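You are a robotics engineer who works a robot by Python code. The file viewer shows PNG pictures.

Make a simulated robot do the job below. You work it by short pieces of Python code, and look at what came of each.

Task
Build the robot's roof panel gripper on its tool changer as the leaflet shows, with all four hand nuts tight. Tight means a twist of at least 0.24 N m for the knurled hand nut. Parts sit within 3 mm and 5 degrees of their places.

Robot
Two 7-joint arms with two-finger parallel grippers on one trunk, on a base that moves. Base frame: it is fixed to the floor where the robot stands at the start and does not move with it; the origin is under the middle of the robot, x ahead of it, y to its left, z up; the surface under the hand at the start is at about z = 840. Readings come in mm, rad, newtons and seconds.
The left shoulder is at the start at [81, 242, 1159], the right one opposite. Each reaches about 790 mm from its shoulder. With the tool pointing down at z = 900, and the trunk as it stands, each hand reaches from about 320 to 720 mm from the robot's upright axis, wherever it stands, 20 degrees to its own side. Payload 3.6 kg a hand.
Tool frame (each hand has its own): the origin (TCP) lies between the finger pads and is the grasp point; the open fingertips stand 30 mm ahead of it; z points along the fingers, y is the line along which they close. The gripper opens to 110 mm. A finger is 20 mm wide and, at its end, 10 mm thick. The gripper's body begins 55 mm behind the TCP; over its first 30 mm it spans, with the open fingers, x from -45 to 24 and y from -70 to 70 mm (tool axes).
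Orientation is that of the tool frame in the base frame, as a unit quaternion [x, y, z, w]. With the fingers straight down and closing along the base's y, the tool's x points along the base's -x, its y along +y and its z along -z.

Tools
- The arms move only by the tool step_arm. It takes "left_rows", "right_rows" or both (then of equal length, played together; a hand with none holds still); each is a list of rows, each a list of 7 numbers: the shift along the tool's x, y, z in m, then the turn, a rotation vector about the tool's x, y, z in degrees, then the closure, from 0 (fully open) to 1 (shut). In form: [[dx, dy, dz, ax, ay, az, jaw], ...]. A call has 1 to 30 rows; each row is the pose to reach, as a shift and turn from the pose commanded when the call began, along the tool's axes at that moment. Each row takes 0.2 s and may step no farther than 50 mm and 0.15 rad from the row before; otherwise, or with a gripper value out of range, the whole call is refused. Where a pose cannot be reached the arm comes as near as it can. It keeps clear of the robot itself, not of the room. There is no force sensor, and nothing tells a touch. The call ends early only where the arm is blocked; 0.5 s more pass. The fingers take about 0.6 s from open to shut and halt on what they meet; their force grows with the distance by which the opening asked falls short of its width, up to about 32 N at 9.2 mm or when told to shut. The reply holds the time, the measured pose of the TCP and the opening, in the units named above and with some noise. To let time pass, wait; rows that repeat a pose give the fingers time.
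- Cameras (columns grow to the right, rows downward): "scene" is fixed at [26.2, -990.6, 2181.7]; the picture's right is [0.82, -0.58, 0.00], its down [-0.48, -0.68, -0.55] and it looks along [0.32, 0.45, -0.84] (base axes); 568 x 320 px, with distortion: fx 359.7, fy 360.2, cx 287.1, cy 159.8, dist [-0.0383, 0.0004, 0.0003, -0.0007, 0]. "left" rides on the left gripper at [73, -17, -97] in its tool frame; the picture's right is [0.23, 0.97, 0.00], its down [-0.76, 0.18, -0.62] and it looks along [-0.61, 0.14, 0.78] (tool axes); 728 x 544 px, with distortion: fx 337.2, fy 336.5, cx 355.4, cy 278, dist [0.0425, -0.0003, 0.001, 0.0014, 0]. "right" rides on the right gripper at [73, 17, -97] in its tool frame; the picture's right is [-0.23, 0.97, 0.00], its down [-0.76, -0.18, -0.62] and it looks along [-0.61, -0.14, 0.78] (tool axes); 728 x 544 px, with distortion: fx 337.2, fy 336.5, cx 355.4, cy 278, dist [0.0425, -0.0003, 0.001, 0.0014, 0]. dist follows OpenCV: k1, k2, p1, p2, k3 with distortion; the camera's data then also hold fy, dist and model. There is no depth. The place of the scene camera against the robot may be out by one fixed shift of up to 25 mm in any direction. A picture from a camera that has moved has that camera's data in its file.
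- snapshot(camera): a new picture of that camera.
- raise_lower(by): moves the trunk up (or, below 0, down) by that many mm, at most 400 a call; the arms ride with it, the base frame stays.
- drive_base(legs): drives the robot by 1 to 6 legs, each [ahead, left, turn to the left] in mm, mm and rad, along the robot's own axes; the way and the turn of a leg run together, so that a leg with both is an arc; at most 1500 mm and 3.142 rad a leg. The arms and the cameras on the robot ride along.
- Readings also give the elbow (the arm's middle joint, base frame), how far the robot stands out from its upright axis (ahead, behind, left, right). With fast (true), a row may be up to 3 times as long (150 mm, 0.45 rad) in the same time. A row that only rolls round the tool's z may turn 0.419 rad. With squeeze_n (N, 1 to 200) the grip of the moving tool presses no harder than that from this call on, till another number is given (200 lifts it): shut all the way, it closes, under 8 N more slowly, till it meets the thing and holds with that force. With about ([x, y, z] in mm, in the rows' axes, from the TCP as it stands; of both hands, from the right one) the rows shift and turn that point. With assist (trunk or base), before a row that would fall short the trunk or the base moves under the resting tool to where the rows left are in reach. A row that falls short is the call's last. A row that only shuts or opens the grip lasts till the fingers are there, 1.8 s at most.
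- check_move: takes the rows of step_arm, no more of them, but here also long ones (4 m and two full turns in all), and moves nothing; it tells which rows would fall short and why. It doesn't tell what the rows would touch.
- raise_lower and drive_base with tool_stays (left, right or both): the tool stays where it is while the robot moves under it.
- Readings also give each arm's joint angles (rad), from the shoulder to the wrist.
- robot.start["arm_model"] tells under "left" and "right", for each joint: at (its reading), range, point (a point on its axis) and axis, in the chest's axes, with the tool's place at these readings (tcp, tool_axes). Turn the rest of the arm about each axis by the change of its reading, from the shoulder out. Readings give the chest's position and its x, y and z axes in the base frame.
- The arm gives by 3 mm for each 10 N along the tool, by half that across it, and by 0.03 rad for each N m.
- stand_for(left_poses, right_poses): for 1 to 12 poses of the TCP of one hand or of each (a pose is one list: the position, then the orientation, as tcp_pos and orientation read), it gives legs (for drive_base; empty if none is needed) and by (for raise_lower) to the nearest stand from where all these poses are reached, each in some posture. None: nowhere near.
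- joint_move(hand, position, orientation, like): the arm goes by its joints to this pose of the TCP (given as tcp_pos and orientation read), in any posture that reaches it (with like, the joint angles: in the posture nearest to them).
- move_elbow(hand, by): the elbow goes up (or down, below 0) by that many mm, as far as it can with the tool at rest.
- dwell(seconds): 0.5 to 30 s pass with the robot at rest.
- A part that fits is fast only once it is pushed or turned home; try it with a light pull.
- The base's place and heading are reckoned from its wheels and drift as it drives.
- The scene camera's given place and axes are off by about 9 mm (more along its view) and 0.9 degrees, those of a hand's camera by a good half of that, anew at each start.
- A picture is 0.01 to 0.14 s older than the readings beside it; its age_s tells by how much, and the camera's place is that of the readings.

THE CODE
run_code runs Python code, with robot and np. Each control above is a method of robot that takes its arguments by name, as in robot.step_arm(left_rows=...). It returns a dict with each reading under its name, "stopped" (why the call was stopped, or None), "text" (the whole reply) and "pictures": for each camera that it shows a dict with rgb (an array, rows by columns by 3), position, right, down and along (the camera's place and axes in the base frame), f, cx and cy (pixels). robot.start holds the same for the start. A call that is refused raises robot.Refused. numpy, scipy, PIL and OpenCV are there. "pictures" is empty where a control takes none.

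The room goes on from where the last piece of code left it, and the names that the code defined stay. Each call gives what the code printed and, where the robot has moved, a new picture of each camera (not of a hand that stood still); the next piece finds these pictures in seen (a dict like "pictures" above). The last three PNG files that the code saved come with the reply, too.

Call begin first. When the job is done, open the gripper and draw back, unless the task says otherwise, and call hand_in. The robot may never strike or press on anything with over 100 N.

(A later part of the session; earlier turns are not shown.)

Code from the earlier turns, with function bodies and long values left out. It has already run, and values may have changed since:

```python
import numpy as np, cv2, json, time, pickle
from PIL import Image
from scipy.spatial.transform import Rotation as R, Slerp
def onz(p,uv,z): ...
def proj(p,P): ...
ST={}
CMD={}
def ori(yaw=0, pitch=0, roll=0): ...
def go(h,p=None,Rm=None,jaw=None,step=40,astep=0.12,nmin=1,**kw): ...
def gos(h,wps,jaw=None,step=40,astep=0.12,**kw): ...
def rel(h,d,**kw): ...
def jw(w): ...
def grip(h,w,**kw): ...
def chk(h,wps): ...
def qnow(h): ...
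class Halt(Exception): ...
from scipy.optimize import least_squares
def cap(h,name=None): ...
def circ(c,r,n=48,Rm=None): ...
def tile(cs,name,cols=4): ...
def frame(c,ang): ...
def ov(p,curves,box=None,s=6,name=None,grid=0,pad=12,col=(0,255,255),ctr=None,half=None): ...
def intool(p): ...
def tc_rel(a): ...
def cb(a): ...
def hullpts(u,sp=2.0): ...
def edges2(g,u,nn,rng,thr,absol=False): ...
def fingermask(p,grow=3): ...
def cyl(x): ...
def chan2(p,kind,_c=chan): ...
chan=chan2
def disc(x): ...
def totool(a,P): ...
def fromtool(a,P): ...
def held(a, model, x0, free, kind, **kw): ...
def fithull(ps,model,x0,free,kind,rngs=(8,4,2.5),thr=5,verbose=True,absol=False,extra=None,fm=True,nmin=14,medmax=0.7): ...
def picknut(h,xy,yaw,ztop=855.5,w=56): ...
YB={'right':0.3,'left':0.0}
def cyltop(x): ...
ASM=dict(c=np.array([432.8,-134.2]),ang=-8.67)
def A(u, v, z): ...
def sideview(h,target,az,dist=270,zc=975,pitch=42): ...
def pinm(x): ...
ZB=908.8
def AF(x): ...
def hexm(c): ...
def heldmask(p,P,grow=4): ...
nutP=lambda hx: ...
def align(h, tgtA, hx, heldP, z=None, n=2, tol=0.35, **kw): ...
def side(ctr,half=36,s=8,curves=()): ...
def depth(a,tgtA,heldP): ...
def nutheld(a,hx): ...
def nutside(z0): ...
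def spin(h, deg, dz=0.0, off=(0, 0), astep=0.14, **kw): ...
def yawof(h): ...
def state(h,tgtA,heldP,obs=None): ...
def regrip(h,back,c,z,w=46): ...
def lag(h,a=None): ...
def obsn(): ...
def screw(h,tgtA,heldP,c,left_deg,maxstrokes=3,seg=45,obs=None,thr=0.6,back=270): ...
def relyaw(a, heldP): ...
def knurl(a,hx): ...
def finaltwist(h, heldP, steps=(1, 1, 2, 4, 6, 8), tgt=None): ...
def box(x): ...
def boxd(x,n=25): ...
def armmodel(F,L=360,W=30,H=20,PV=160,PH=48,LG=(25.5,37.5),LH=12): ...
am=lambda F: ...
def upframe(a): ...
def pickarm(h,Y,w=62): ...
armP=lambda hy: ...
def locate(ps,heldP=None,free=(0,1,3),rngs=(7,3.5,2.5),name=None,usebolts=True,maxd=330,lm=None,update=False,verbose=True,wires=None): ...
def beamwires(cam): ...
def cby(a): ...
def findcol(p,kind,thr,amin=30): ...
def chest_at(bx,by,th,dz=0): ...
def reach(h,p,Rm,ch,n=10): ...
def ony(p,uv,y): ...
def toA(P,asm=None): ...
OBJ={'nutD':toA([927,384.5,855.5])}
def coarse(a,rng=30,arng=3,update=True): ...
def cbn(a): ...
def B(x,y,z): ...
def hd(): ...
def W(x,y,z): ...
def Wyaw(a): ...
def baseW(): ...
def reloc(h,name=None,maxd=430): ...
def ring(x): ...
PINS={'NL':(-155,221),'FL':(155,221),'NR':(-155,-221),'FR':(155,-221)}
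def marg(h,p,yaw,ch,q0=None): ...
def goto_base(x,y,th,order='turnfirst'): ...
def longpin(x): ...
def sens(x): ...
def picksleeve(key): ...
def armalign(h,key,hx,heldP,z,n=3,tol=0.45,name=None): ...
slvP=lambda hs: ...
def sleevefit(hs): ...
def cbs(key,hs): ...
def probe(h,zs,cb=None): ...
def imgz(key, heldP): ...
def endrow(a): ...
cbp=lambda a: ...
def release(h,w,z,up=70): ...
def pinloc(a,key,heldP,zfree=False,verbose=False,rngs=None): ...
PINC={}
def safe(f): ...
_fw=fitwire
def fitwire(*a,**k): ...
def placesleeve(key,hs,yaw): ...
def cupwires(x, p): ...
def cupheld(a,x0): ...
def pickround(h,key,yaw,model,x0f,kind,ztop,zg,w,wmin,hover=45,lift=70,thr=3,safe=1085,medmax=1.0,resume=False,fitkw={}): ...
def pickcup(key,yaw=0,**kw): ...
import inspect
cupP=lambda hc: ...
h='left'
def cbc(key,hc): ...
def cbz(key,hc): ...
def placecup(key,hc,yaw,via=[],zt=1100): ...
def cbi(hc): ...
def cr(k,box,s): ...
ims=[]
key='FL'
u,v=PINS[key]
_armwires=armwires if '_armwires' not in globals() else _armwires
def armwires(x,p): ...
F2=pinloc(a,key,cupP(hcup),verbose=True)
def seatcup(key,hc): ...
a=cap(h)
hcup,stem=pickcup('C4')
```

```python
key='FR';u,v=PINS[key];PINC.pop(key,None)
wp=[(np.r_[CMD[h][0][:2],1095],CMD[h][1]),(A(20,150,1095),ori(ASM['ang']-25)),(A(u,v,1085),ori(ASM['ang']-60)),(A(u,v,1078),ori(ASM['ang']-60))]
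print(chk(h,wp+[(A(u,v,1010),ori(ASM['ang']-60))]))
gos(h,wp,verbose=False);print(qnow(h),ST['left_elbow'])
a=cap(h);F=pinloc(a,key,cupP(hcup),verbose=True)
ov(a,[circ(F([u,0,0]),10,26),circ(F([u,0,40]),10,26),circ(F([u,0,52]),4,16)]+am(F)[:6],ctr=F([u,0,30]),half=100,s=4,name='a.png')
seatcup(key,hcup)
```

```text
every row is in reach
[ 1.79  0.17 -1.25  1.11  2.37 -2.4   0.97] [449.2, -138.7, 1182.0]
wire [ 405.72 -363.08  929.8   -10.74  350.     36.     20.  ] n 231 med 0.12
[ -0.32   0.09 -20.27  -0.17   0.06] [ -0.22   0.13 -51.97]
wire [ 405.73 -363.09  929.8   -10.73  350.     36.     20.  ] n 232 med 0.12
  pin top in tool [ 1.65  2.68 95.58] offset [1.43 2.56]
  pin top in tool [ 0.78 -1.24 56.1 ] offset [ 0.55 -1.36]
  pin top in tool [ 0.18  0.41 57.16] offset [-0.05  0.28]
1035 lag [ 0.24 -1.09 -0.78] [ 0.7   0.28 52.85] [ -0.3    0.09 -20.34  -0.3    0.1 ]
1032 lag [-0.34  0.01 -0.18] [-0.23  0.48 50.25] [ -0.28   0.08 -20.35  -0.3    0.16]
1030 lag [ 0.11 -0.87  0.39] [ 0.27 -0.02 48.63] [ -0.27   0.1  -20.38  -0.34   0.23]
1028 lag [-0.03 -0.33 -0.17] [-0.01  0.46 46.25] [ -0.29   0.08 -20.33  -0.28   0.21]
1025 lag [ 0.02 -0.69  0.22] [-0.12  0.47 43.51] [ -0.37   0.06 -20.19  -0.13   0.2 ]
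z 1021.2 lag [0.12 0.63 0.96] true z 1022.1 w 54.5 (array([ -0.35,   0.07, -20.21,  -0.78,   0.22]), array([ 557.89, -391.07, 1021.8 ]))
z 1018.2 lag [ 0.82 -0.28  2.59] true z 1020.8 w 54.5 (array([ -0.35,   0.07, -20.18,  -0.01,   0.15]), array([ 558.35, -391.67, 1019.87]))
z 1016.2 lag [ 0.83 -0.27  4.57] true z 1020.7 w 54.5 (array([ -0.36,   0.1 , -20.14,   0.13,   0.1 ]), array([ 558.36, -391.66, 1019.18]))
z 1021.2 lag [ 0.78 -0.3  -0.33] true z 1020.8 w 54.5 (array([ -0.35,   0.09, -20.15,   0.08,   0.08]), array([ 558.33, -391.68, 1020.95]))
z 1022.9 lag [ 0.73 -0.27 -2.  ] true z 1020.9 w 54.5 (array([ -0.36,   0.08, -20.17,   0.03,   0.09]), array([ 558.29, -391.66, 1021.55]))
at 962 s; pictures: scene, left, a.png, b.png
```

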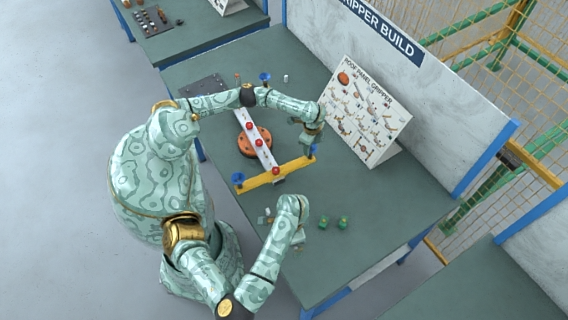

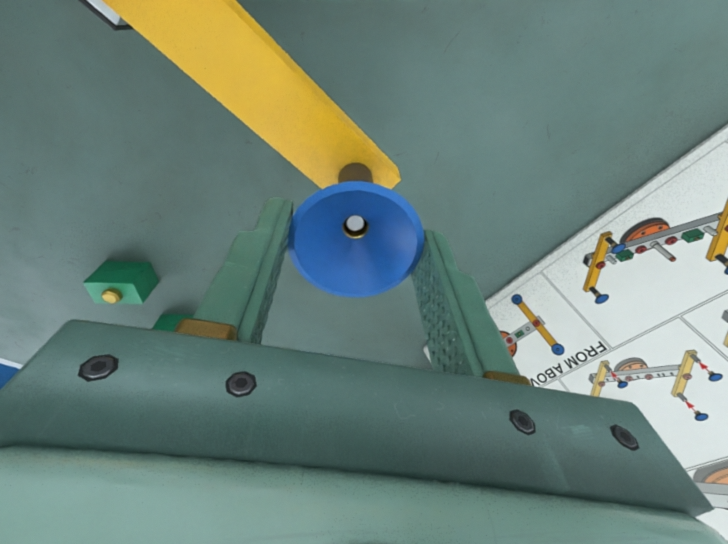

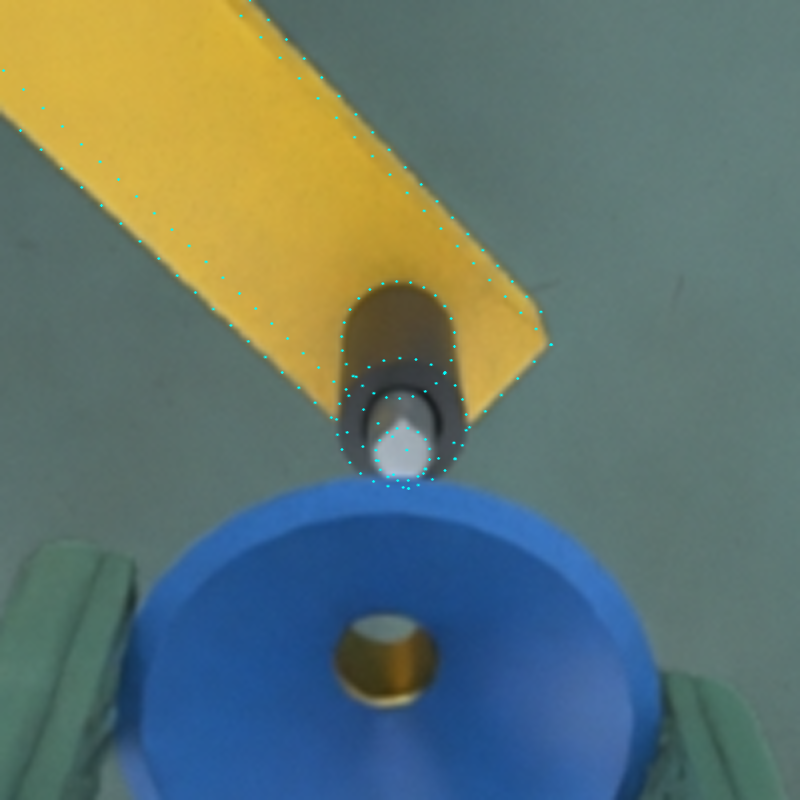

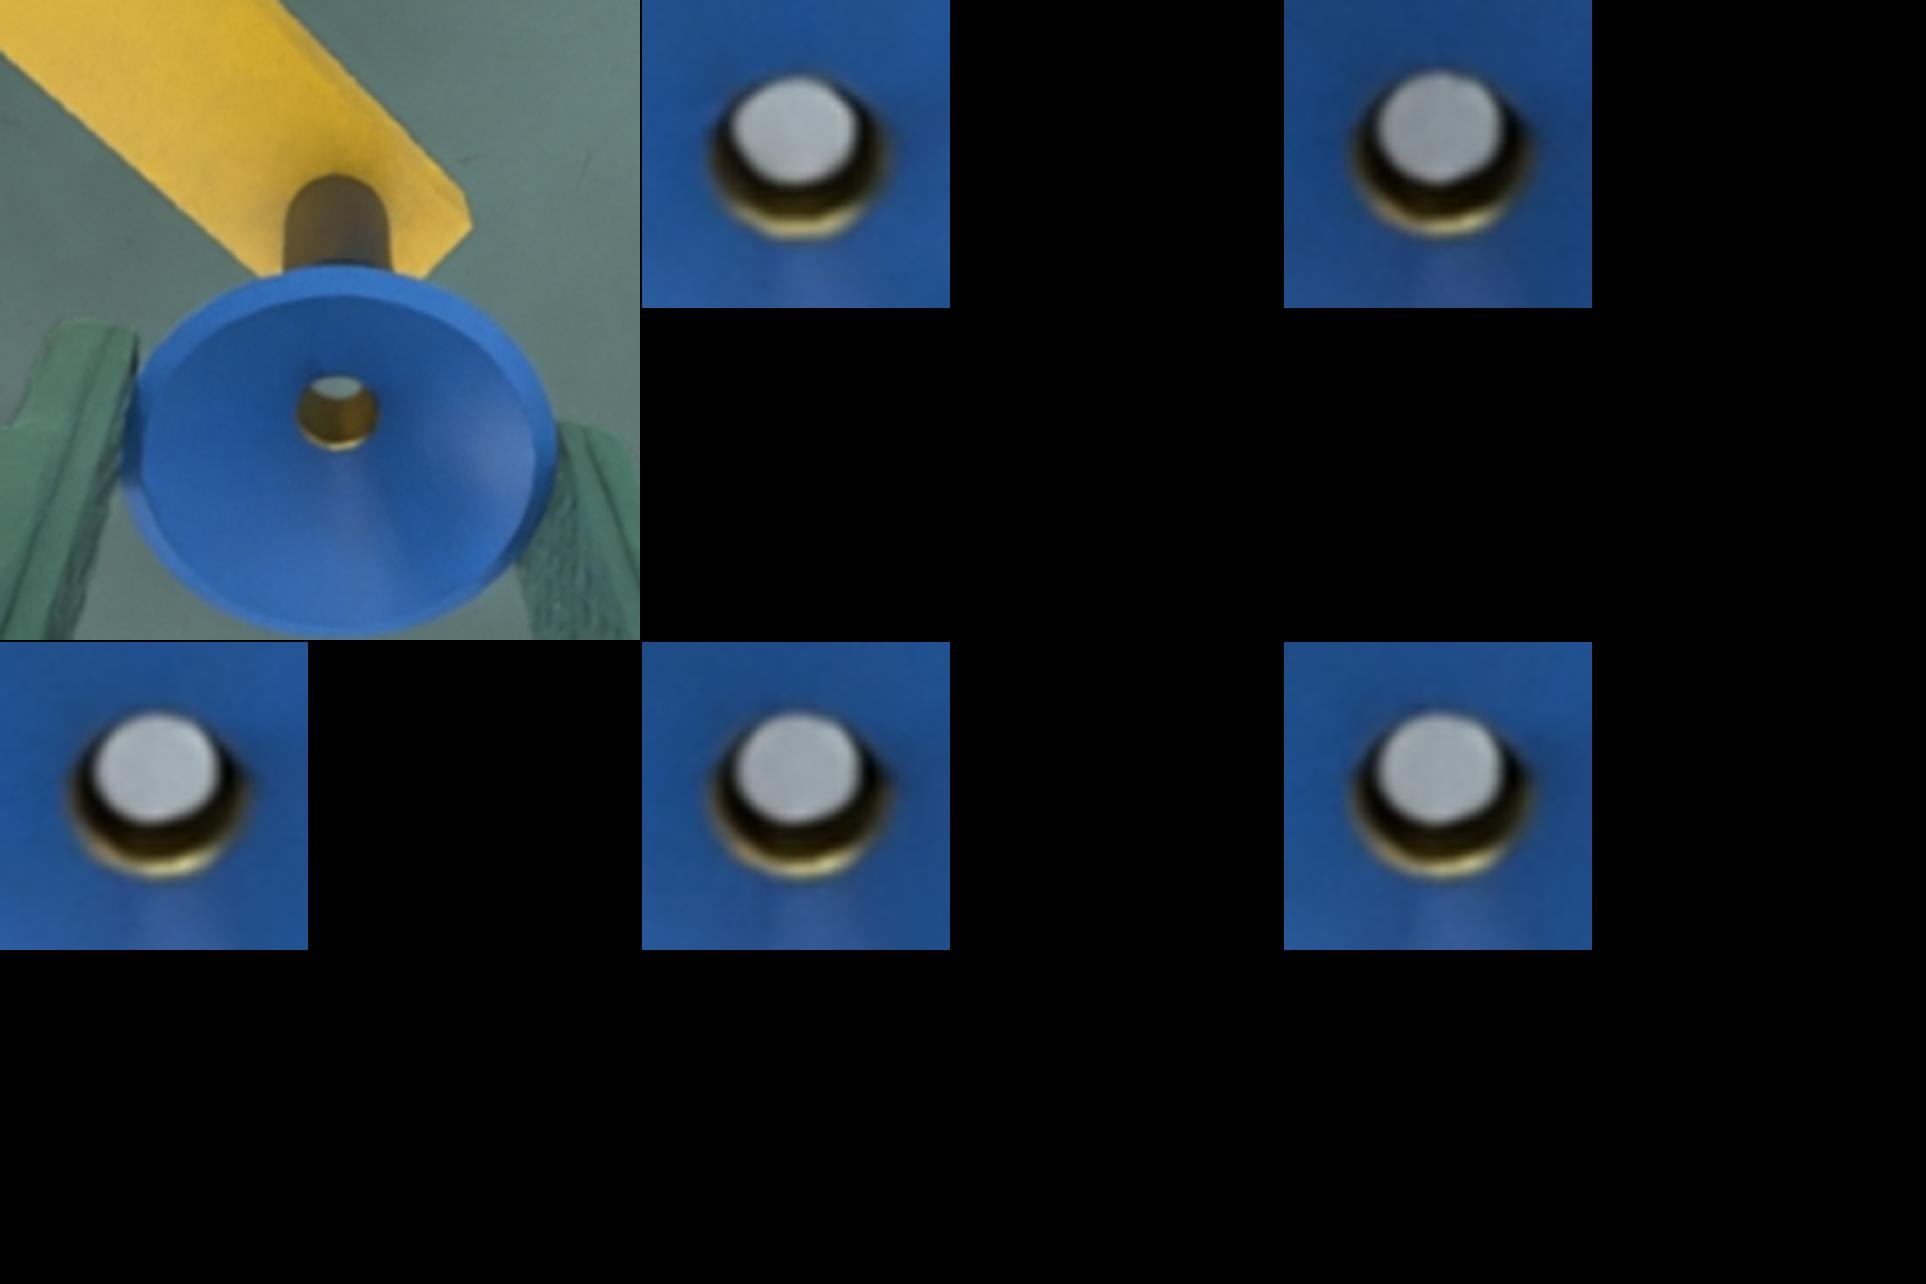

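```python
probe(h,[1020.9]);grip(h,70,verbose=False);rel(h,[0,0,68],step=20);a=cap(h)
c1=ov(a,[],ctr=A(u,v,980),half=90,s=3.5)
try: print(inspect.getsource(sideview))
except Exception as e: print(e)
Image.fromarray(c1).save('a.png')
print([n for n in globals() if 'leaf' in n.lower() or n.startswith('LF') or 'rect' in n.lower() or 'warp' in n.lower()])
```

```text
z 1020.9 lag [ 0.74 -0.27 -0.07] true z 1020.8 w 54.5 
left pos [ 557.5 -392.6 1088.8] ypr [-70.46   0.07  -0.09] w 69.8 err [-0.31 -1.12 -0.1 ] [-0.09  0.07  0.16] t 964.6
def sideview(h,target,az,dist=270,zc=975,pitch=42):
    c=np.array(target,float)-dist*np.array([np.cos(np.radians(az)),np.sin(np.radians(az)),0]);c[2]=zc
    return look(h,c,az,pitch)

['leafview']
at 965 s; pictures: scene, left, a.png
```

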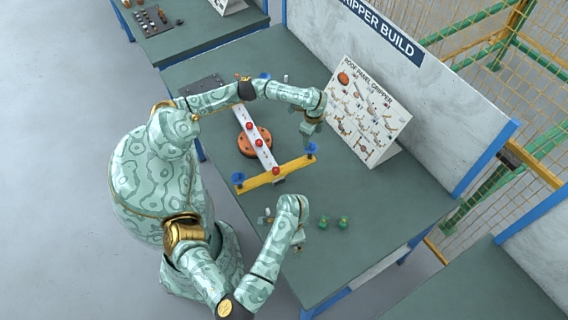

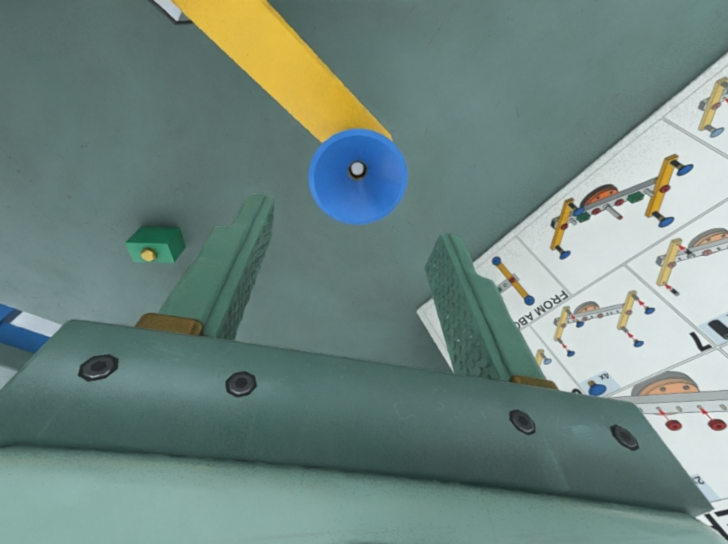

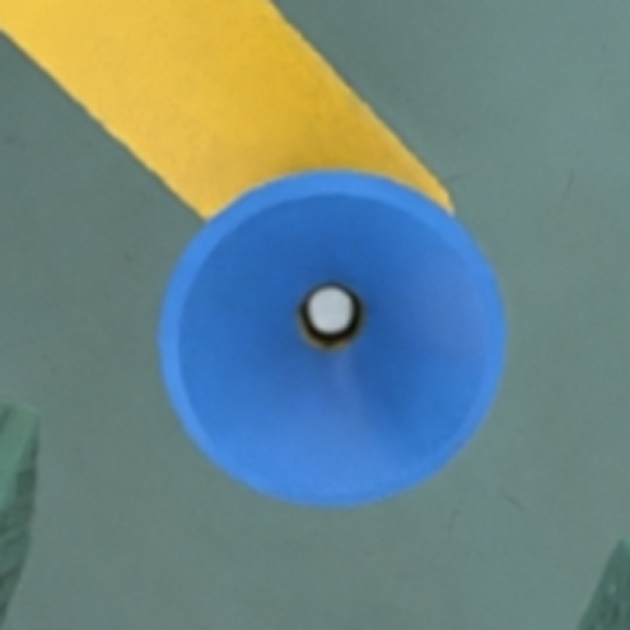

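```python
gos('left',[(A(20,150,1095),ori(ASM['ang']-25)),(A(-20,430,1095),ori(Wyaw(0)))],verbose=False)
h='right';g1=A(*OBJ['g1']);g2=A(*OBJ['g2']);print(g1,g2,CMD[h][0],qnow(h),ST['right_elbow'])
wp=[(np.r_[(g1[:2]+g2[:2])/2+[10,0],1010],ori(-30))]
print(chk(h,wp));gos(h,wp);a=cap(h);print(qnow(h))
ov(a,[],ctr=(g1+g2)/2+[0,0,20],half=110,s=4.5,name='a.png',grid=20)
```

```text
[ 437.91 -627.94  839.5 ] [ 502.04 -674.39  839.5 ] [ 252.7 -672.2 1119.6] [ 2.59  1.1  -2.08  2.07  2.68 -2.    1.56] [-7.2, -788.3, 1279.7]
every row is in reach
right pos [ 477.5 -650.4 1008.1] ypr [-29.91  -0.27  -0.31] w 109.6 err [-2.48  0.76 -1.9 ] [-0.13  0.39  0.09] t 970.6
[ 2.03  0.46 -1.98  1.22  2.43 -1.7   1.34]
at 971 s; pictures: scene, right, left, a.png
```

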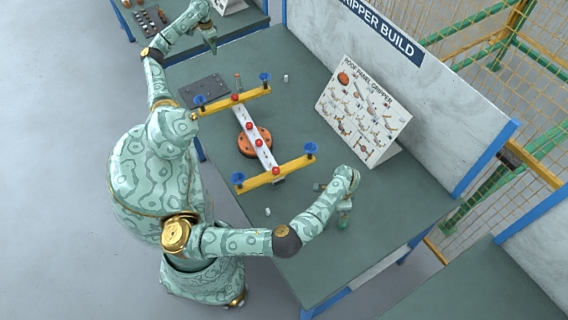

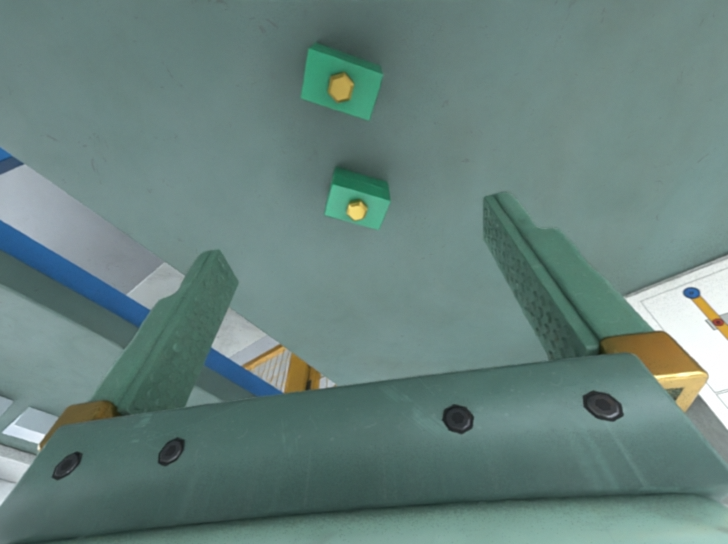

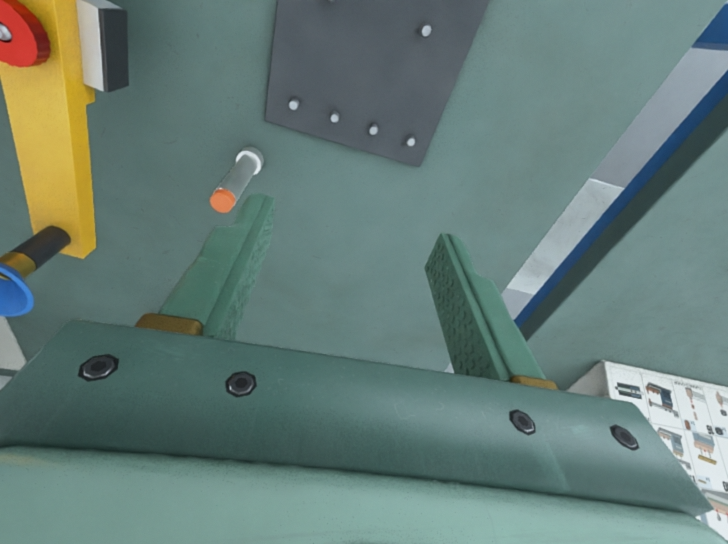

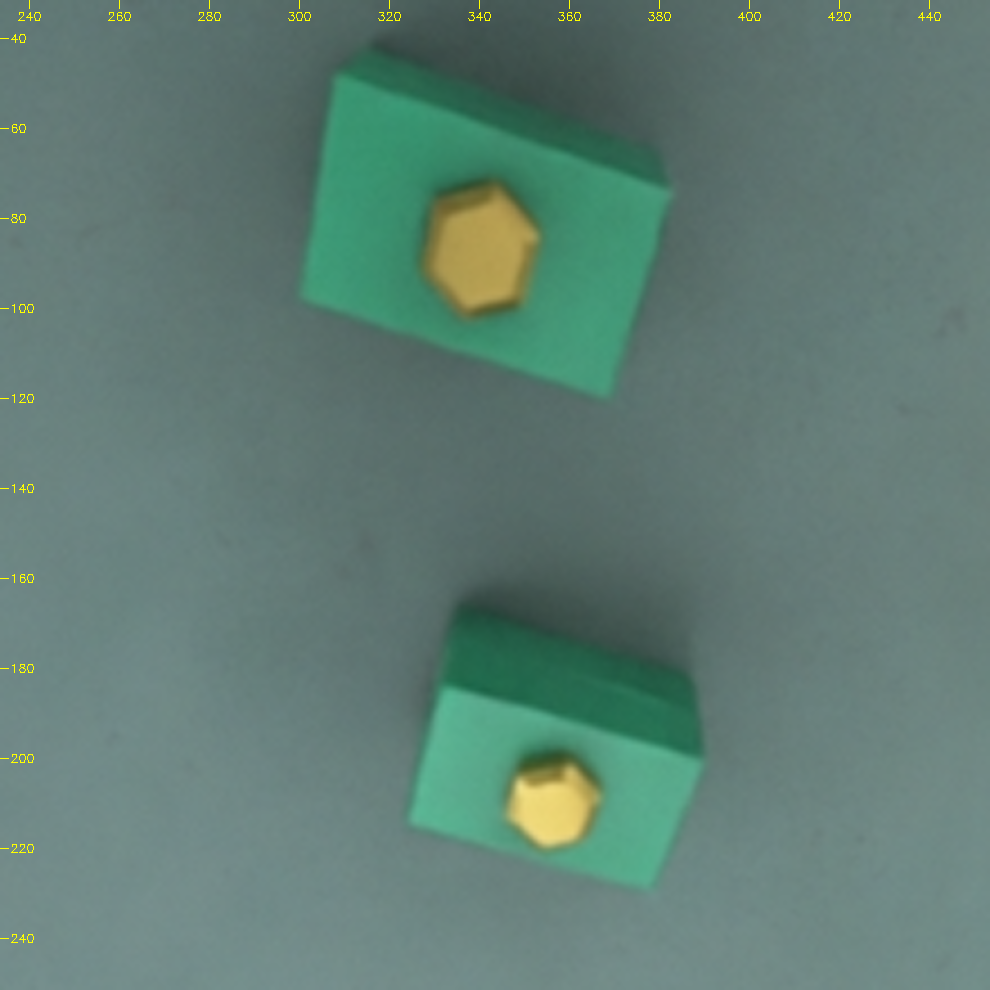

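```python
a1=a
def boxinit(a,cs,z):
    P=np.array([onz(a,c,z) for c in cs]);d=(P[1]-P[0]+P[2]-P[3])/2;e=(P[3]-P[0]+P[2]-P[1])/2
    return np.r_[P.mean(0)[:2],z,np.degrees(np.arctan2(d[1],d[0])),np.linalg.norm(d),np.linalg.norm(e),z-839.5]
b1=boxinit(a,[(307.5,48),(383,74),(369,120),(300.5,98)],869.5);b2=boxinit(a,[(331.5,184),(390,200.5),(378.5,229),(324,214.5)],869.5);print(b1,b2)
blk=lambda x: box(np.r_[x[:6],x[2]-839.5])
b1=fithull([a],blk,b1[:6],range(6),'green',thr=3,medmax=1);b2=fithull([a],blk,b2[:6],range(6),'green',thr=3,medmax=1)
wp=[(np.r_[b1[:2],945],ori(b1[3]-90))];print(chk(h,wp));gos(h,wp);a2=cap(h)
b1=fithull([a1,a2],blk,b1,range(6),'green',thr=3,medmax=1.5);b1b=fithull([a2],blk,b1,[0,1,3,4,5],'green',thr=3,medmax=1.5)
ov(a2,[blk(b1b),blk(b2)],ctr=np.r_[b1[:2],865],half=120,s=4,name='a.png')
```

```text
[ 443.29 -628.16  869.5    31.15   44.48   25.8    30.  ] [ 508.41 -675.22  869.5    30.59   44.48   25.48   30.  ]
fit [ 442.79 -627.27  876.7    32.67   43.09   24.67] n [129] med 0.48
fit [ 511.73 -676.36  856.9    16.38   42.77   27.21] n [43] med 0.69
every row is in reach
right pos [ 441.  -626.9  945. ] ypr [-57.23   0.1    0.05] w 109.6 err [-1.79  0.37  0.  ] [-0.05 -0.1   0.1 ] t 972.0
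fit [ 442.5  -627.7   873.02   32.58   43.87   25.6 ] n [129, 145] med 0.52
fit [ 442.13 -627.69  873.02   31.55   43.76   25.19] n [146] med 0.25
at 972 s; pictures: scene, right, a.png
```

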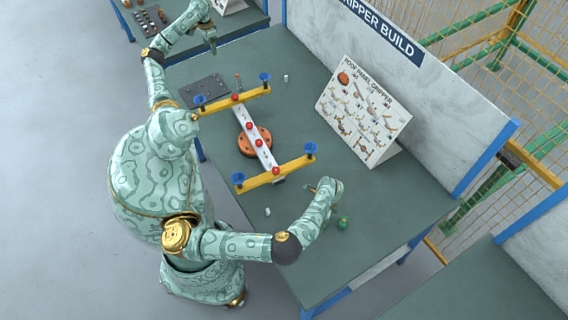

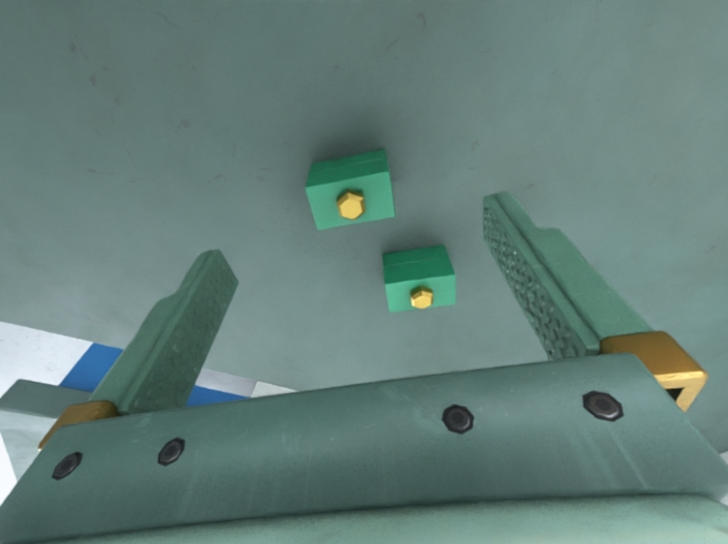

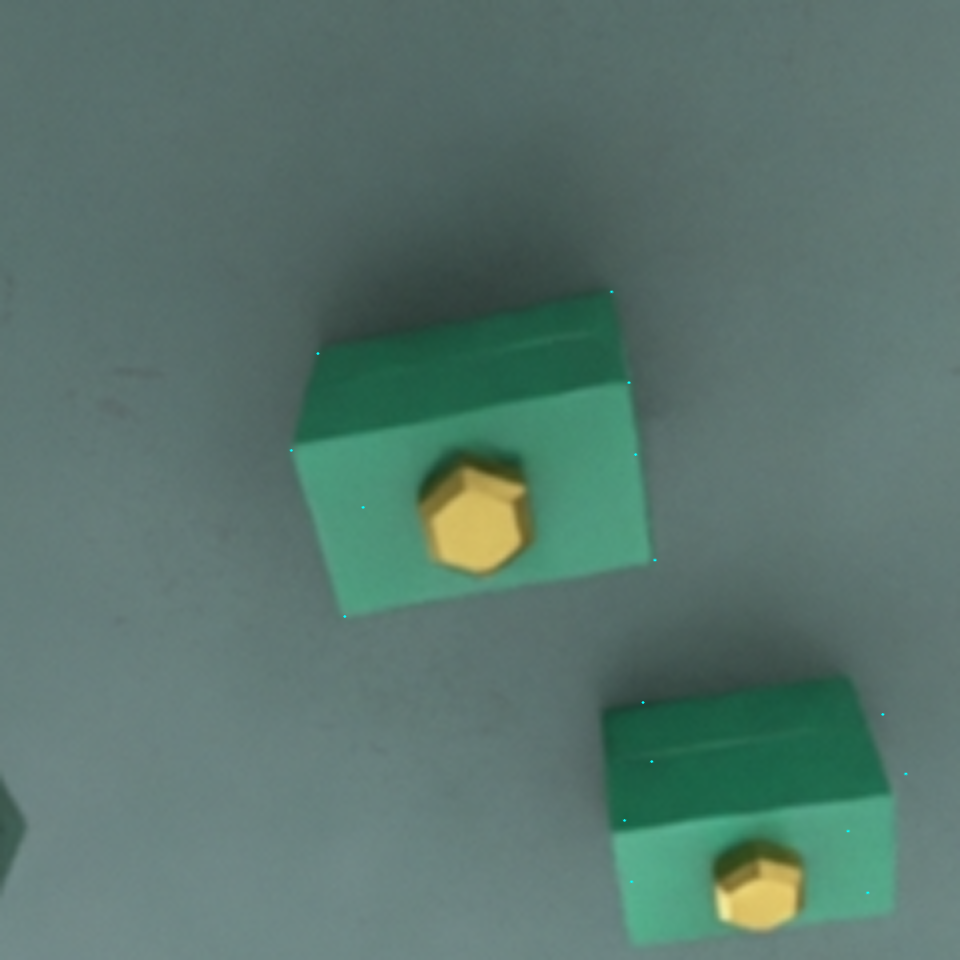

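```python
_chan=chan if '_chan' not in globals() else _chan
def chan(p,kind):
    if kind=='GR':
        im=p['rgb'].astype(float);return (im[...,1]-im[...,0])*1.0
    return _chan(p,kind)
print(a2['rgb'][195,330],a2['rgb'][165,350],a2['rgb'][140,350],a2['rgb'][240,330],a2['rgb'][300,200])
b1=fithull([a2],blk,[442.3,-627.7,869.5,31.3,44,26],[0,1,3,4,5],'GR',thr=3,medmax=1.5)
b1_=fithull([a1],blk,b1,[0,1,3,4,5],'GR',thr=3,medmax=1.5)
b1z=fithull([a2],blk,b1,range(6),'GR',thr=3,medmax=1.5)
b2=fithull([a1],blk,[508.4,-675.2,869.5,30.6,44,26],[0,1,3,4,5],'GR',thr=3,medmax=1.5)
b2=fithull([a2],blk,b2,[0,1,3,4,5],'GR',thr=3,medmax=1.5)
b2z=fithull([a2],blk,b2,range(6),'GR',thr=3,medmax=1.5)
bd=lambda x: boxd(np.r_[x[:6],x[2]-839.5],12)
ov(a2,[bd(b1),bd(b2)],box=(290,135,470,325),s=5,name='a.png')
for v in(-116.4,116.4):
  for yw in(0,90,-90):
    print(v,yw,chk(h,[(np.r_[CMD[h][0][:2],1080],CMD[h][1]),(A(0,v,1080),ori(ASM['ang']+yw)),(A(0,v,945),ori(ASM['ang']+yw))])[:150])
```

```text
[ 75 144 117] [32 94 70] [59 76 72] [ 96 118 114] [59 86 76]
fit [ 442.37 -628.72  869.5    31.79   44.23   26.51] n [143] med 0.22
fit [ 443.2  -627.94  869.5    35.48   44.12   25.26] n [114] med 0.71
fit [ 442.08 -627.41  873.93   31.84   43.73   25.07] n [146] med 0.2
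fit [ 508.33 -674.61  869.5    31.13   43.8    26.74] n [103] med 0.15
fit [ 507.5  -675.57  869.5    22.56   42.92   25.28] n [117] med 0.35
fit [ 505.7  -673.51  874.9    27.53   43.74   23.92] n [117] med 0.45
-116.4 0 every row is in reach
-116.4 90 every row is in reach
-116.4 -90 right hand would fall short: row 2 (row 2: joint 5, 7 at its end (1 is at the shoulder); short by 24.0 mm and 0.052 rad; another posture of the arm re
116.4 0 right hand would fall short: row 2, 3 (row 2: joint 2 at its end (1 is at the shoulder); short by 199.0 mm and 0.279 rad; no clear posture reaches the
116.4 90 right hand would fall short: row 2, 3 (row 2: joint 2 at its end (1 is at the shoulder); short by 198.0 mm and 0.803 rad; no clear posture reaches the
116.4 -90 right hand would fall short: row 2, 3 (row 2: joint 2, 7 at its end (1 is at the shoulder); short by 203.0 mm and 0.244 rad; no clear posture reaches
at 972 s; pictures: scene, a.png
```

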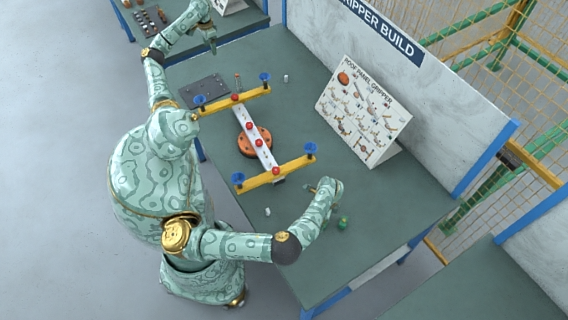

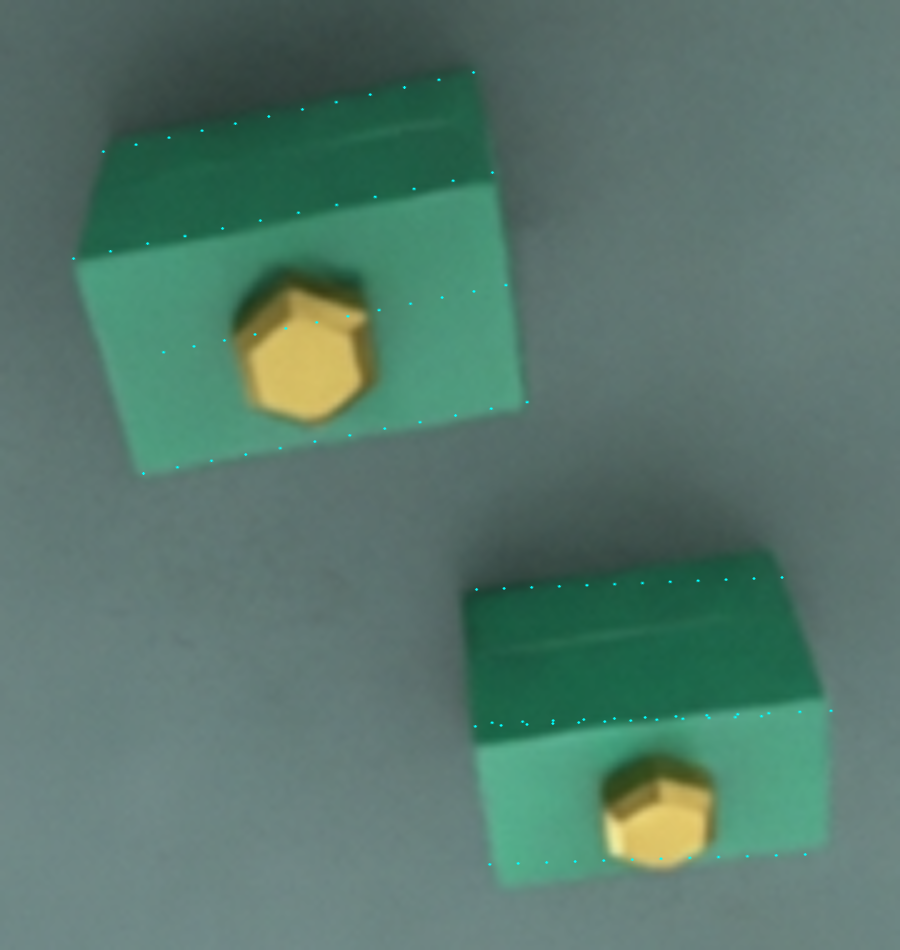

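```python
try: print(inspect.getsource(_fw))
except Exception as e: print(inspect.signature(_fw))
z2p=lambda c:(np.array(c,float)+.5)/5-.5+[290,135]
C1_=z2p([(108,138),(473,68),(76,264),(496,182),(524,407),(141,476)]);C2_=z2p([(460,595),(772,548),(474,746),(824,696),(827,845),(502,887)])
def corn(x):
    F=frame(x[:3],x[3]);L,W_,H=x[4:7];return F([[-L/2,W_/2,-H],[L/2,W_/2,-H],[-L/2,W_/2,0],[L/2,W_/2,0],[L/2,-W_/2,0],[-L/2,-W_/2,0]])
def cf(C,x0):
    s=least_squares(lambda y:(proj(a2,corn(np.r_[y,y[2]-839.5]))-C).ravel(),x0);print(s.x,np.abs(s.fun).max());return np.r_[s.x,s.x[2]-839.5]
b1=cf(C1_,[442,-628,870,31,44,26]);b2=cf(C2_,[508,-675,870,31,44,26])
def blockwires(x,p):
    F=frame(x[:3],x[3]);L,W_,H=x[4:7];c=R.from_euler('z',-x[3],degrees=True).apply(p['position']-x[:3]);out=[]
    vis={}
    for ax,half,oth in((0,L/2,W_/2),(1,W_/2,L/2)):
        for s in(1,-1):
            t=np.linspace(-oth+1.5,oth-1.5,int(oth*1.6));n=np.zeros(3);n[ax]=s;P=np.zeros((len(t),3));P[:,ax]=s*half;P[:,1-ax]=t
            vis[ax,s]=s*c[ax]>half
            if vis[ax,s]:
                Pb=P+[0,0,-H];out.append((F(Pb),F(Pb+n),'GR'))
                if s*c[ax]>half+15: out.append((F(P),F(P+n),'G'))
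            else: out.append((F(P),F(P+n),'GR'))
    for sx in(1,-1):
        for sy in(1,-1):
            if vis[0,sx]!=vis[1,sy]:
                t=np.linspace(-H+2,-2,14);P=np.c_[0*t+sx*L/2,0*t+sy*W_/2,t];n=[sx,0,0] if vis[1,sy] else [0,sy,0]
                out.append((F(P),F(P+n),'GR'))
    return out
bw=lambda x,p: blockwires(np.r_[x[:6],x[2]-839.5],p)
for b in(b1,b2):
    y=fitwire([a2],bw,b[:6],range(6),rngs=(4,2.5),thr=3)
    y=fitwire([a1],bw,y,[0,1,3,4,5],rngs=(6,4,2.5),thr=3)
```

```text
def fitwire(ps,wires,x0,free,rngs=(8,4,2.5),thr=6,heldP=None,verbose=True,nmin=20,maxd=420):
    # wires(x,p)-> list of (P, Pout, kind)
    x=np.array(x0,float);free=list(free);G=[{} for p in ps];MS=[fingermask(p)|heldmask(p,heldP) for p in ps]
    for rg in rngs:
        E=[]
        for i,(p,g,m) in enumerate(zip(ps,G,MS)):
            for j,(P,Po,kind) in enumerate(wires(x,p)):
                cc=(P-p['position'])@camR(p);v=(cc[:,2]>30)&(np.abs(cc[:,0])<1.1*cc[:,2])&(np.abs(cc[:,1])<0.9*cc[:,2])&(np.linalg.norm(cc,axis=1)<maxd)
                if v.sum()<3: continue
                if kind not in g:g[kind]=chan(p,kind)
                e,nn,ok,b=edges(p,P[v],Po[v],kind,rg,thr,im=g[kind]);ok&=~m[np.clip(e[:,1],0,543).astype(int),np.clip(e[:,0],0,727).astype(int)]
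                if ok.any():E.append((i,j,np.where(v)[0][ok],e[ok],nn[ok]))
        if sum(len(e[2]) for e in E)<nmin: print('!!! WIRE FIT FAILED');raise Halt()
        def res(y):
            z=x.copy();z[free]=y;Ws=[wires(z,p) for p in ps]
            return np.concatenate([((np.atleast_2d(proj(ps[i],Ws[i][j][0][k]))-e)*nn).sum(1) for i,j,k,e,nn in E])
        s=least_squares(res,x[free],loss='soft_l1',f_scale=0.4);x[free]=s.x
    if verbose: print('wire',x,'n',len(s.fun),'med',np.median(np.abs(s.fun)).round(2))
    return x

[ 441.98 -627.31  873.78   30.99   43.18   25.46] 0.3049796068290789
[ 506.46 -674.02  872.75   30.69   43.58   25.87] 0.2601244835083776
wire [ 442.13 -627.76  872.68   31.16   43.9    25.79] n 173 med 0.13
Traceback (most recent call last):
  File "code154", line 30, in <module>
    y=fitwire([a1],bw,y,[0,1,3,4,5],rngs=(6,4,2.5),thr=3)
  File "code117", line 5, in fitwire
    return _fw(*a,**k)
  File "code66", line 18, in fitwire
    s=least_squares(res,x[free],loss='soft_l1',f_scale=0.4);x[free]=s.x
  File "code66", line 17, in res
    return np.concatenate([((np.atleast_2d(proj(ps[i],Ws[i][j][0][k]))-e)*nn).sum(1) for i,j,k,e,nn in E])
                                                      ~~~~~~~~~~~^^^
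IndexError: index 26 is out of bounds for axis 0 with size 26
at 972 s; pictures: none, as the robot has not moved
```

```python
def mkblock(x0):
    x0=np.array(x0,float)
    def wires(x,p):
        Q=R.from_euler('z',x[3],degrees=True)*R.from_euler('yx',[x[7],x[8]] if len(x)>7 else [0,0],degrees=True);F=lambda P:Q.apply(P)+x[:3]
        L,W_,H=x[4:7];c=R.from_euler('z',-x0[3],degrees=True).apply(p['position']-x0[:3]);out=[];vis={}
        for ax,half,oth,h0,n_ in((0,L/2,W_/2,x0[4]/2,20),(1,W_/2,L/2,x0[5]/2,34)):
            for s in(1,-1):
                t=np.linspace(-oth+1.5,oth-1.5,n_);n=np.zeros(3);n[ax]=s;P=np.zeros((n_,3));P[:,ax]=s*half;P[:,1-ax]=t
                vis[ax,s]=s*c[ax]>h0
                if vis[ax,s]:
                    Pb=P+[0,0,-H];out.append((F(Pb),F(Pb+n),'GR'))
                    if s*c[ax]>h0+15: out.append((F(P),F(P+n),'G'))
                else: out.append((F(P),F(P+n),'GR'))
        for sx in(1,-1):
            for sy in(1,-1):
                if vis[0,sx]!=vis[1,sy]:
                    t=np.linspace(-H+2,-2,14);P=np.c_[0*t+sx*L/2,0*t+sy*W_/2,t];n=[sx,0,0] if vis[1,sy] else [0,sy,0]
                    out.append((F(P),F(P+n),'GR'))
        return out
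    return wires
def fitblock(a,x0,free=(0,1,3),rngs=(7,4,2.5),verbose=True,table=False):
    w=mkblock(x0);ww=(lambda x,p:w(np.r_[x[:6],x[2]-839.5],p)) if table else w
    y=fitwire([a],ww,x0,[k for k in free if k<2],rngs=rngs[:1],thr=3,verbose=False)
    y=fitwire([a],ww,y,free,rngs=rngs[1:],thr=3,verbose=verbose)
    if table:y[6]=y[2]-839.5
    return y
b1=fitblock(a2,b1,range(6),table=True);b2=fitblock(a2,b2,range(6),table=True)
BD=[44,26,33];b1[2]=b2[2]=872.5;b1[4:7]=b2[4:7]=BD
b1=fitblock(a2,b1);b2=fitblock(a2,b2);print(YB)
d=totool(a2,b1[:3]);print(d)
tgt=CMD[h][0]+CMD[h][1].apply([d[0],d[1]-YB[h],0]);tgt[2]=915
go(h,tgt,ori(b1[3]-90),jaw=jw(62),step=12);a=cap(h);b1=fitblock(a,b1,range(6),table=True);print(totool(a,b1[:3]))
ov(a,[w[0] for w in mkblock(b1)(b1,a)],ctr=b1[:3],half=100,s=4,name='a.png')
```

```text
wire [ 442.13 -627.76  872.68   31.16   43.9    25.79   34.28] n 170 med 0.13
wire [ 506.51 -674.18  872.69   30.33   43.97   26.01   33.25] n 163 med 0.14
wire [ 442.17 -627.86  872.5    31.18   44.     26.     33.  ] n 170 med 0.15
wire [ 506.58 -674.26  872.5    30.33   44.     26.     33.  ] n 163 med 0.15
{'right': 0.3, 'left': 0.0}
[-1.09  0.28 72.7 ]
right pos [ 441.1 -628.8  913.8] ypr [-58.82   0.01  -0.26] w 62.5 err [-2.26 -0.59 -1.2 ] [-0.14  0.21 -0.  ] t 973.0
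wire [ 441.98 -627.61  872.41   31.08   43.82   25.98   33.  ] n 170 med 0.15
[ 0.52  1.12 42.19]
at 973 s; pictures: scene, right, a.png
```

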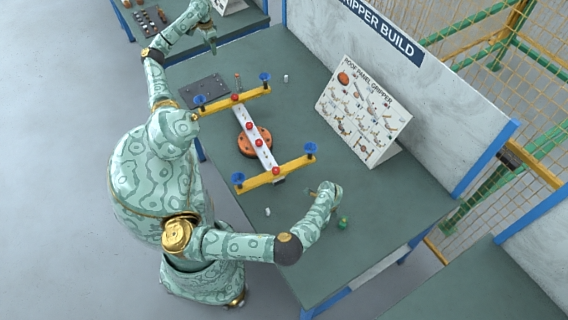

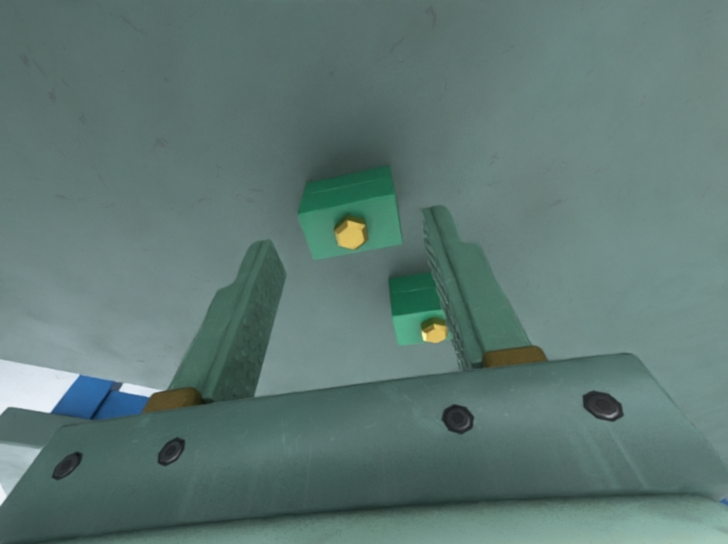

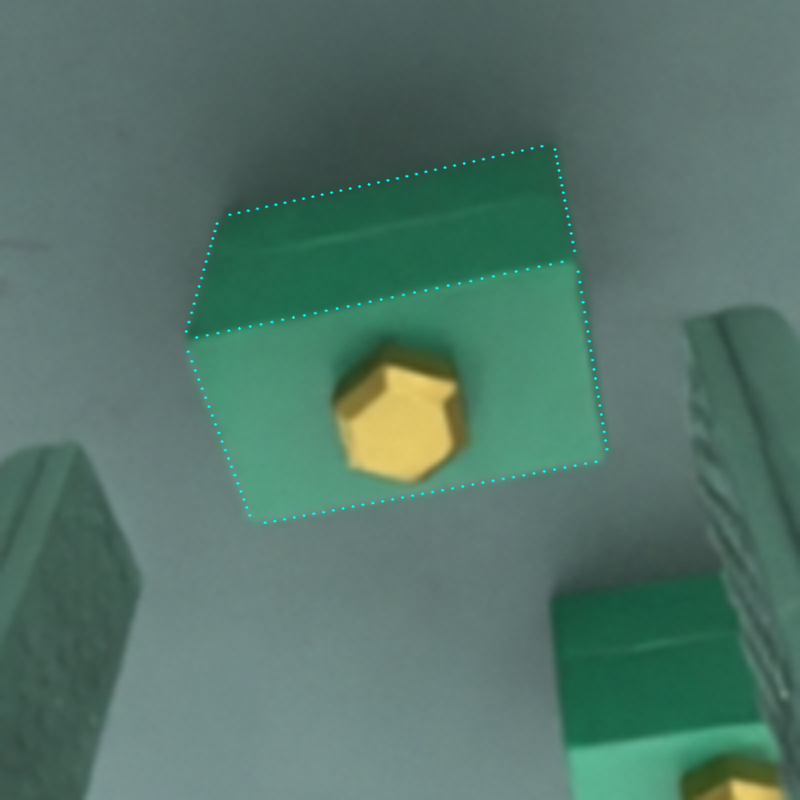

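```python
def blockheld(a,x0,free=(0,1,2,3,7,8)):
    q=upframe(a);x=fitblock(q,x0,free,rngs=(5,4,2.5));bot=(R.from_euler('z',x[3],degrees=True)*R.from_euler('yx',[x[7],x[8]],degrees=True)).apply([0,0,-x[6]])+x[:3]
    return x,bot,q
def takeblock(b):
    h='right';b=b.copy();b[2]=872.5;b[4:7]=BD
    a=cap(h);b=fitblock(a,b);d=totool(a,b[:3]);tgt=CMD[h][0]+CMD[h][1].apply([d[0],d[1]-YB[h],0])*0.6;tgt[2]=881.5
    go(h,tgt,step=10);a=cap(h);b=fitblock(a,b);d=totool(a,b[:3]);print('in tool',d)
    if abs(d[1])>4 or abs(d[0])>4: raise Halt()
    if abs(d[1]-YB[h])>1.2 or abs(d[0])>1.8:
        rel(h,CMD[h][1].apply([d[0],d[1]-YB[h],0])*[.9,.9,0],verbose=False);a=cap(h);b=fitblock(a,b);d=totool(a,b[:3]);print('in tool',d)
    grip(h,0)
    if ST[h+'_gripper_width']<38: raise Halt()
    rel(h,[0,0,20],step=7,verbose=False);rel(h,[0,0,50],step=25)
    a=cap(h);x,bot,q=blockheld(a,[-d[0],YB[h],-d[2],90,*BD,0,0]);print(x,bot)
    ov(q,[w[0] for w in mkblock(x)(x,q)],ctr=x[:3],half=110,s=4,name='a.png');return x,bot
hb,hbot=takeblock(b1)
```

```text
wire [ 441.95 -627.59  872.5    31.09   44.     26.     33.  ] n 170 med 0.15
right pos [ 443.4 -626.5  880.8] ypr [-58.82   0.01  -0.26] w 62.5 err [-0.2   1.18 -0.7 ] [-0.14  0.21 -0.  ] t 974.2
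wire [ 441.49 -627.2   872.5    30.8    44.     26.     33.  ] n 152 med 0.23
in tool [ 0.96 -1.49  8.84]
wire [ 441.57 -626.89  872.5    30.97   44.     26.     33.  ] n 158 med 0.2
in tool [0.38 0.44 8.7 ]
right pos [ 442.1 -626.4  880.3] ypr [-58.82   0.01  -0.26] w 43.0 err [ 0.33  1.37 -1.2 ] [-0.14  0.21 -0.  ] t 975.9
right pos [ 441.7 -629.5  951.3] ypr [-58.82  -0.04  -0.16] w 43.0 err [-0.07 -1.73 -0.2 ] [-0.04  0.16 -0.  ] t 977.8
wire [ 0.17 -0.26 -8.06 90.79 44.   26.   33.   -1.41 -0.53] n 95 med 0.1
[ 0.17 -0.26 -8.06 90.79 44.   26.   33.   -1.41 -0.53] [  0.47   0.55 -41.05]
at 978 s; pictures: scene, right, a.png
```

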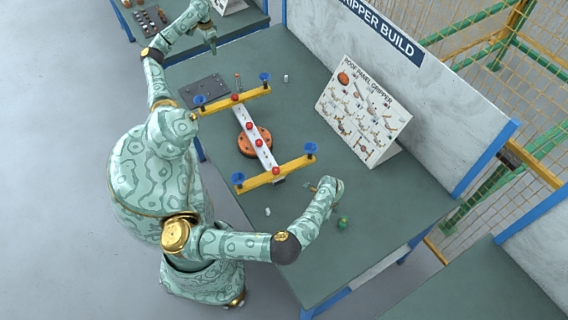

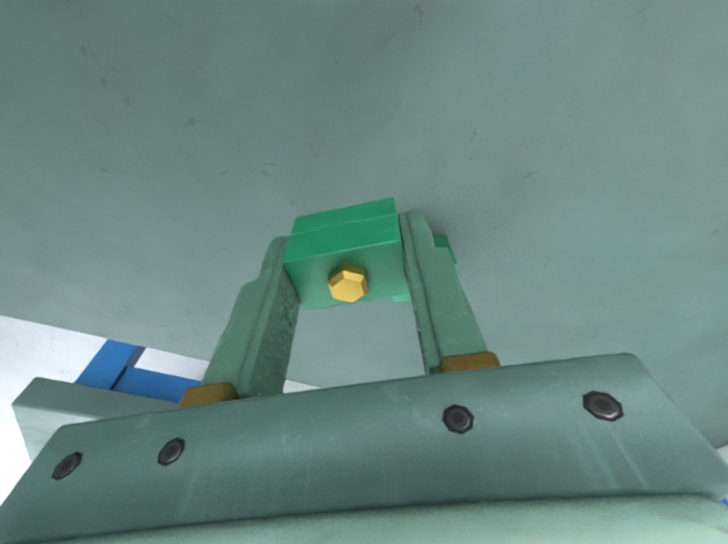

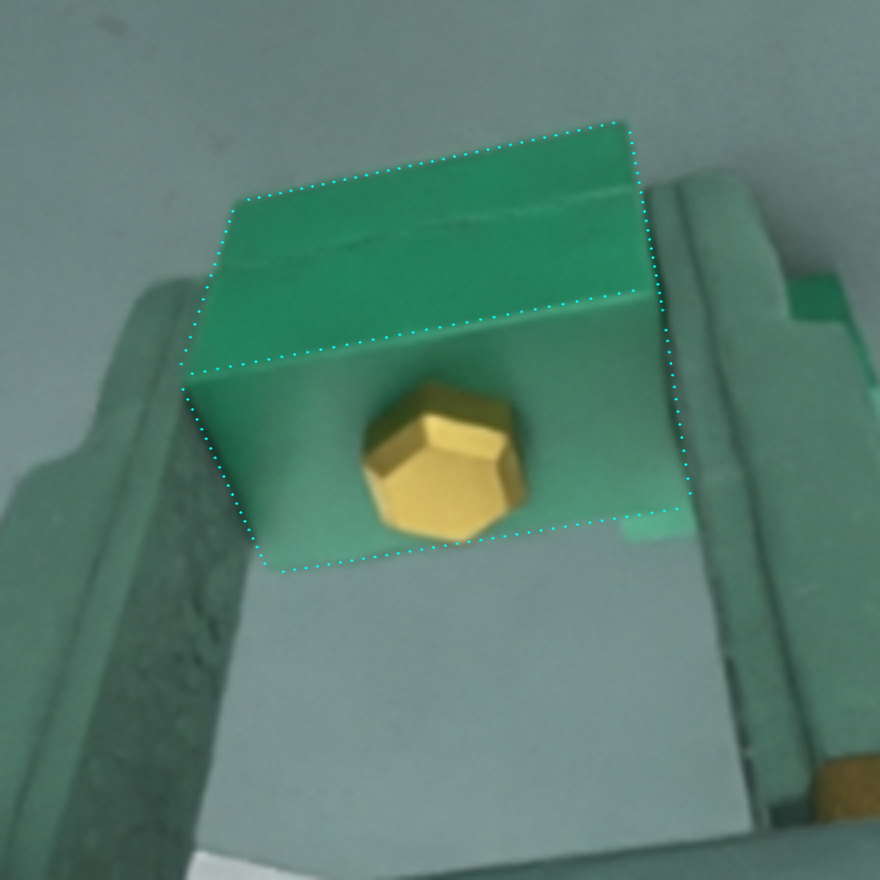

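```python
_mkblock=mkblock if '_mkblock' not in globals() else _mkblock
def blockheld(a,x0,free=(0,1,3)):
    q=upframe(a);w=_mkblock(x0);ww=lambda x,p:[k for k in w(x,p) if k[2]=='GR']
    x=fitwire([q],ww,x0,free,rngs=(5,3,2.5),thr=3,verbose=False)
    bot=(R.from_euler('z',x[3],degrees=True)*R.from_euler('yx',[x[7],x[8]],degrees=True)).apply([0,0,-x[6]])+x[:3]
    return x,bot,q
blkP=lambda x: box(np.r_[x[:4],46,28,34])
v=-116.4
gos(h,[(np.r_[CMD[h][0][:2],1085],None),(A(0,v,1085),ori(ASM['ang'])),(A(0,v,1010),None)]);print(qnow(h),ST['right_elbow'])
a=cap(h);x0=np.array([-.3,.3,-8.5,90,*BD,0,0])
for fr in[(0,1,3),(0,1,2,3),(0,1,2,3,8)]: print(blockheld(a,x0,fr)[:2])
hb,hbot,q=blockheld(a,x0,(0,1,2,3))
F=locate(a,blkP(hb),name='b.png');print(totool(a,F([0,v,ZB])),a['tool'][1].inv().apply(F([0,1,0])-F([0,0,0])))
ov(q,[w[0] for w in mkblock(hb)(hb,q)],ctr=hb[:3],half=110,s=4,name='a.png')
```

```text
right pos [ 422.7 -261.8 1009.9] ypr [-10.9    0.1    0.12] w 43.0 err [-1.28  0.56 -0.1 ] [ 0.1  -0.12 -0.27] t 981.5
[ 2.04 -0.24 -1.78  1.33  2.42 -1.65  1.82] [278.3, -511.5, 1244.5]
(array([ 0.78,  0.17, -8.5 , 90.04, 44.  , 26.  , 33.  ,  0.  ,  0.  ]), array([  0.78,   0.17, -41.5 ]))
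(array([ 0.95,  0.14, -8.78, 90.03, 44.  , 26.  , 33.  ,  0.  ,  0.  ]), array([  0.95,   0.14, -41.78]))
(array([ 2.28,  0.04, -9.75, 89.97, 44.  , 26.  , 33.  ,  0.  ,  1.92]), array([  1.18,   0.04, -42.74]))
locate [ 445.37 -146.65    0.    -10.35] d [-0.07  1.3 ] [0, -104.4, -128.4, -169] bolts 0 edge pts 143 med 0.34
[ -1.61   0.94 101.09] [0.01 1.   0.  ]
at 982 s; pictures: scene, right, b.png, a.png
```

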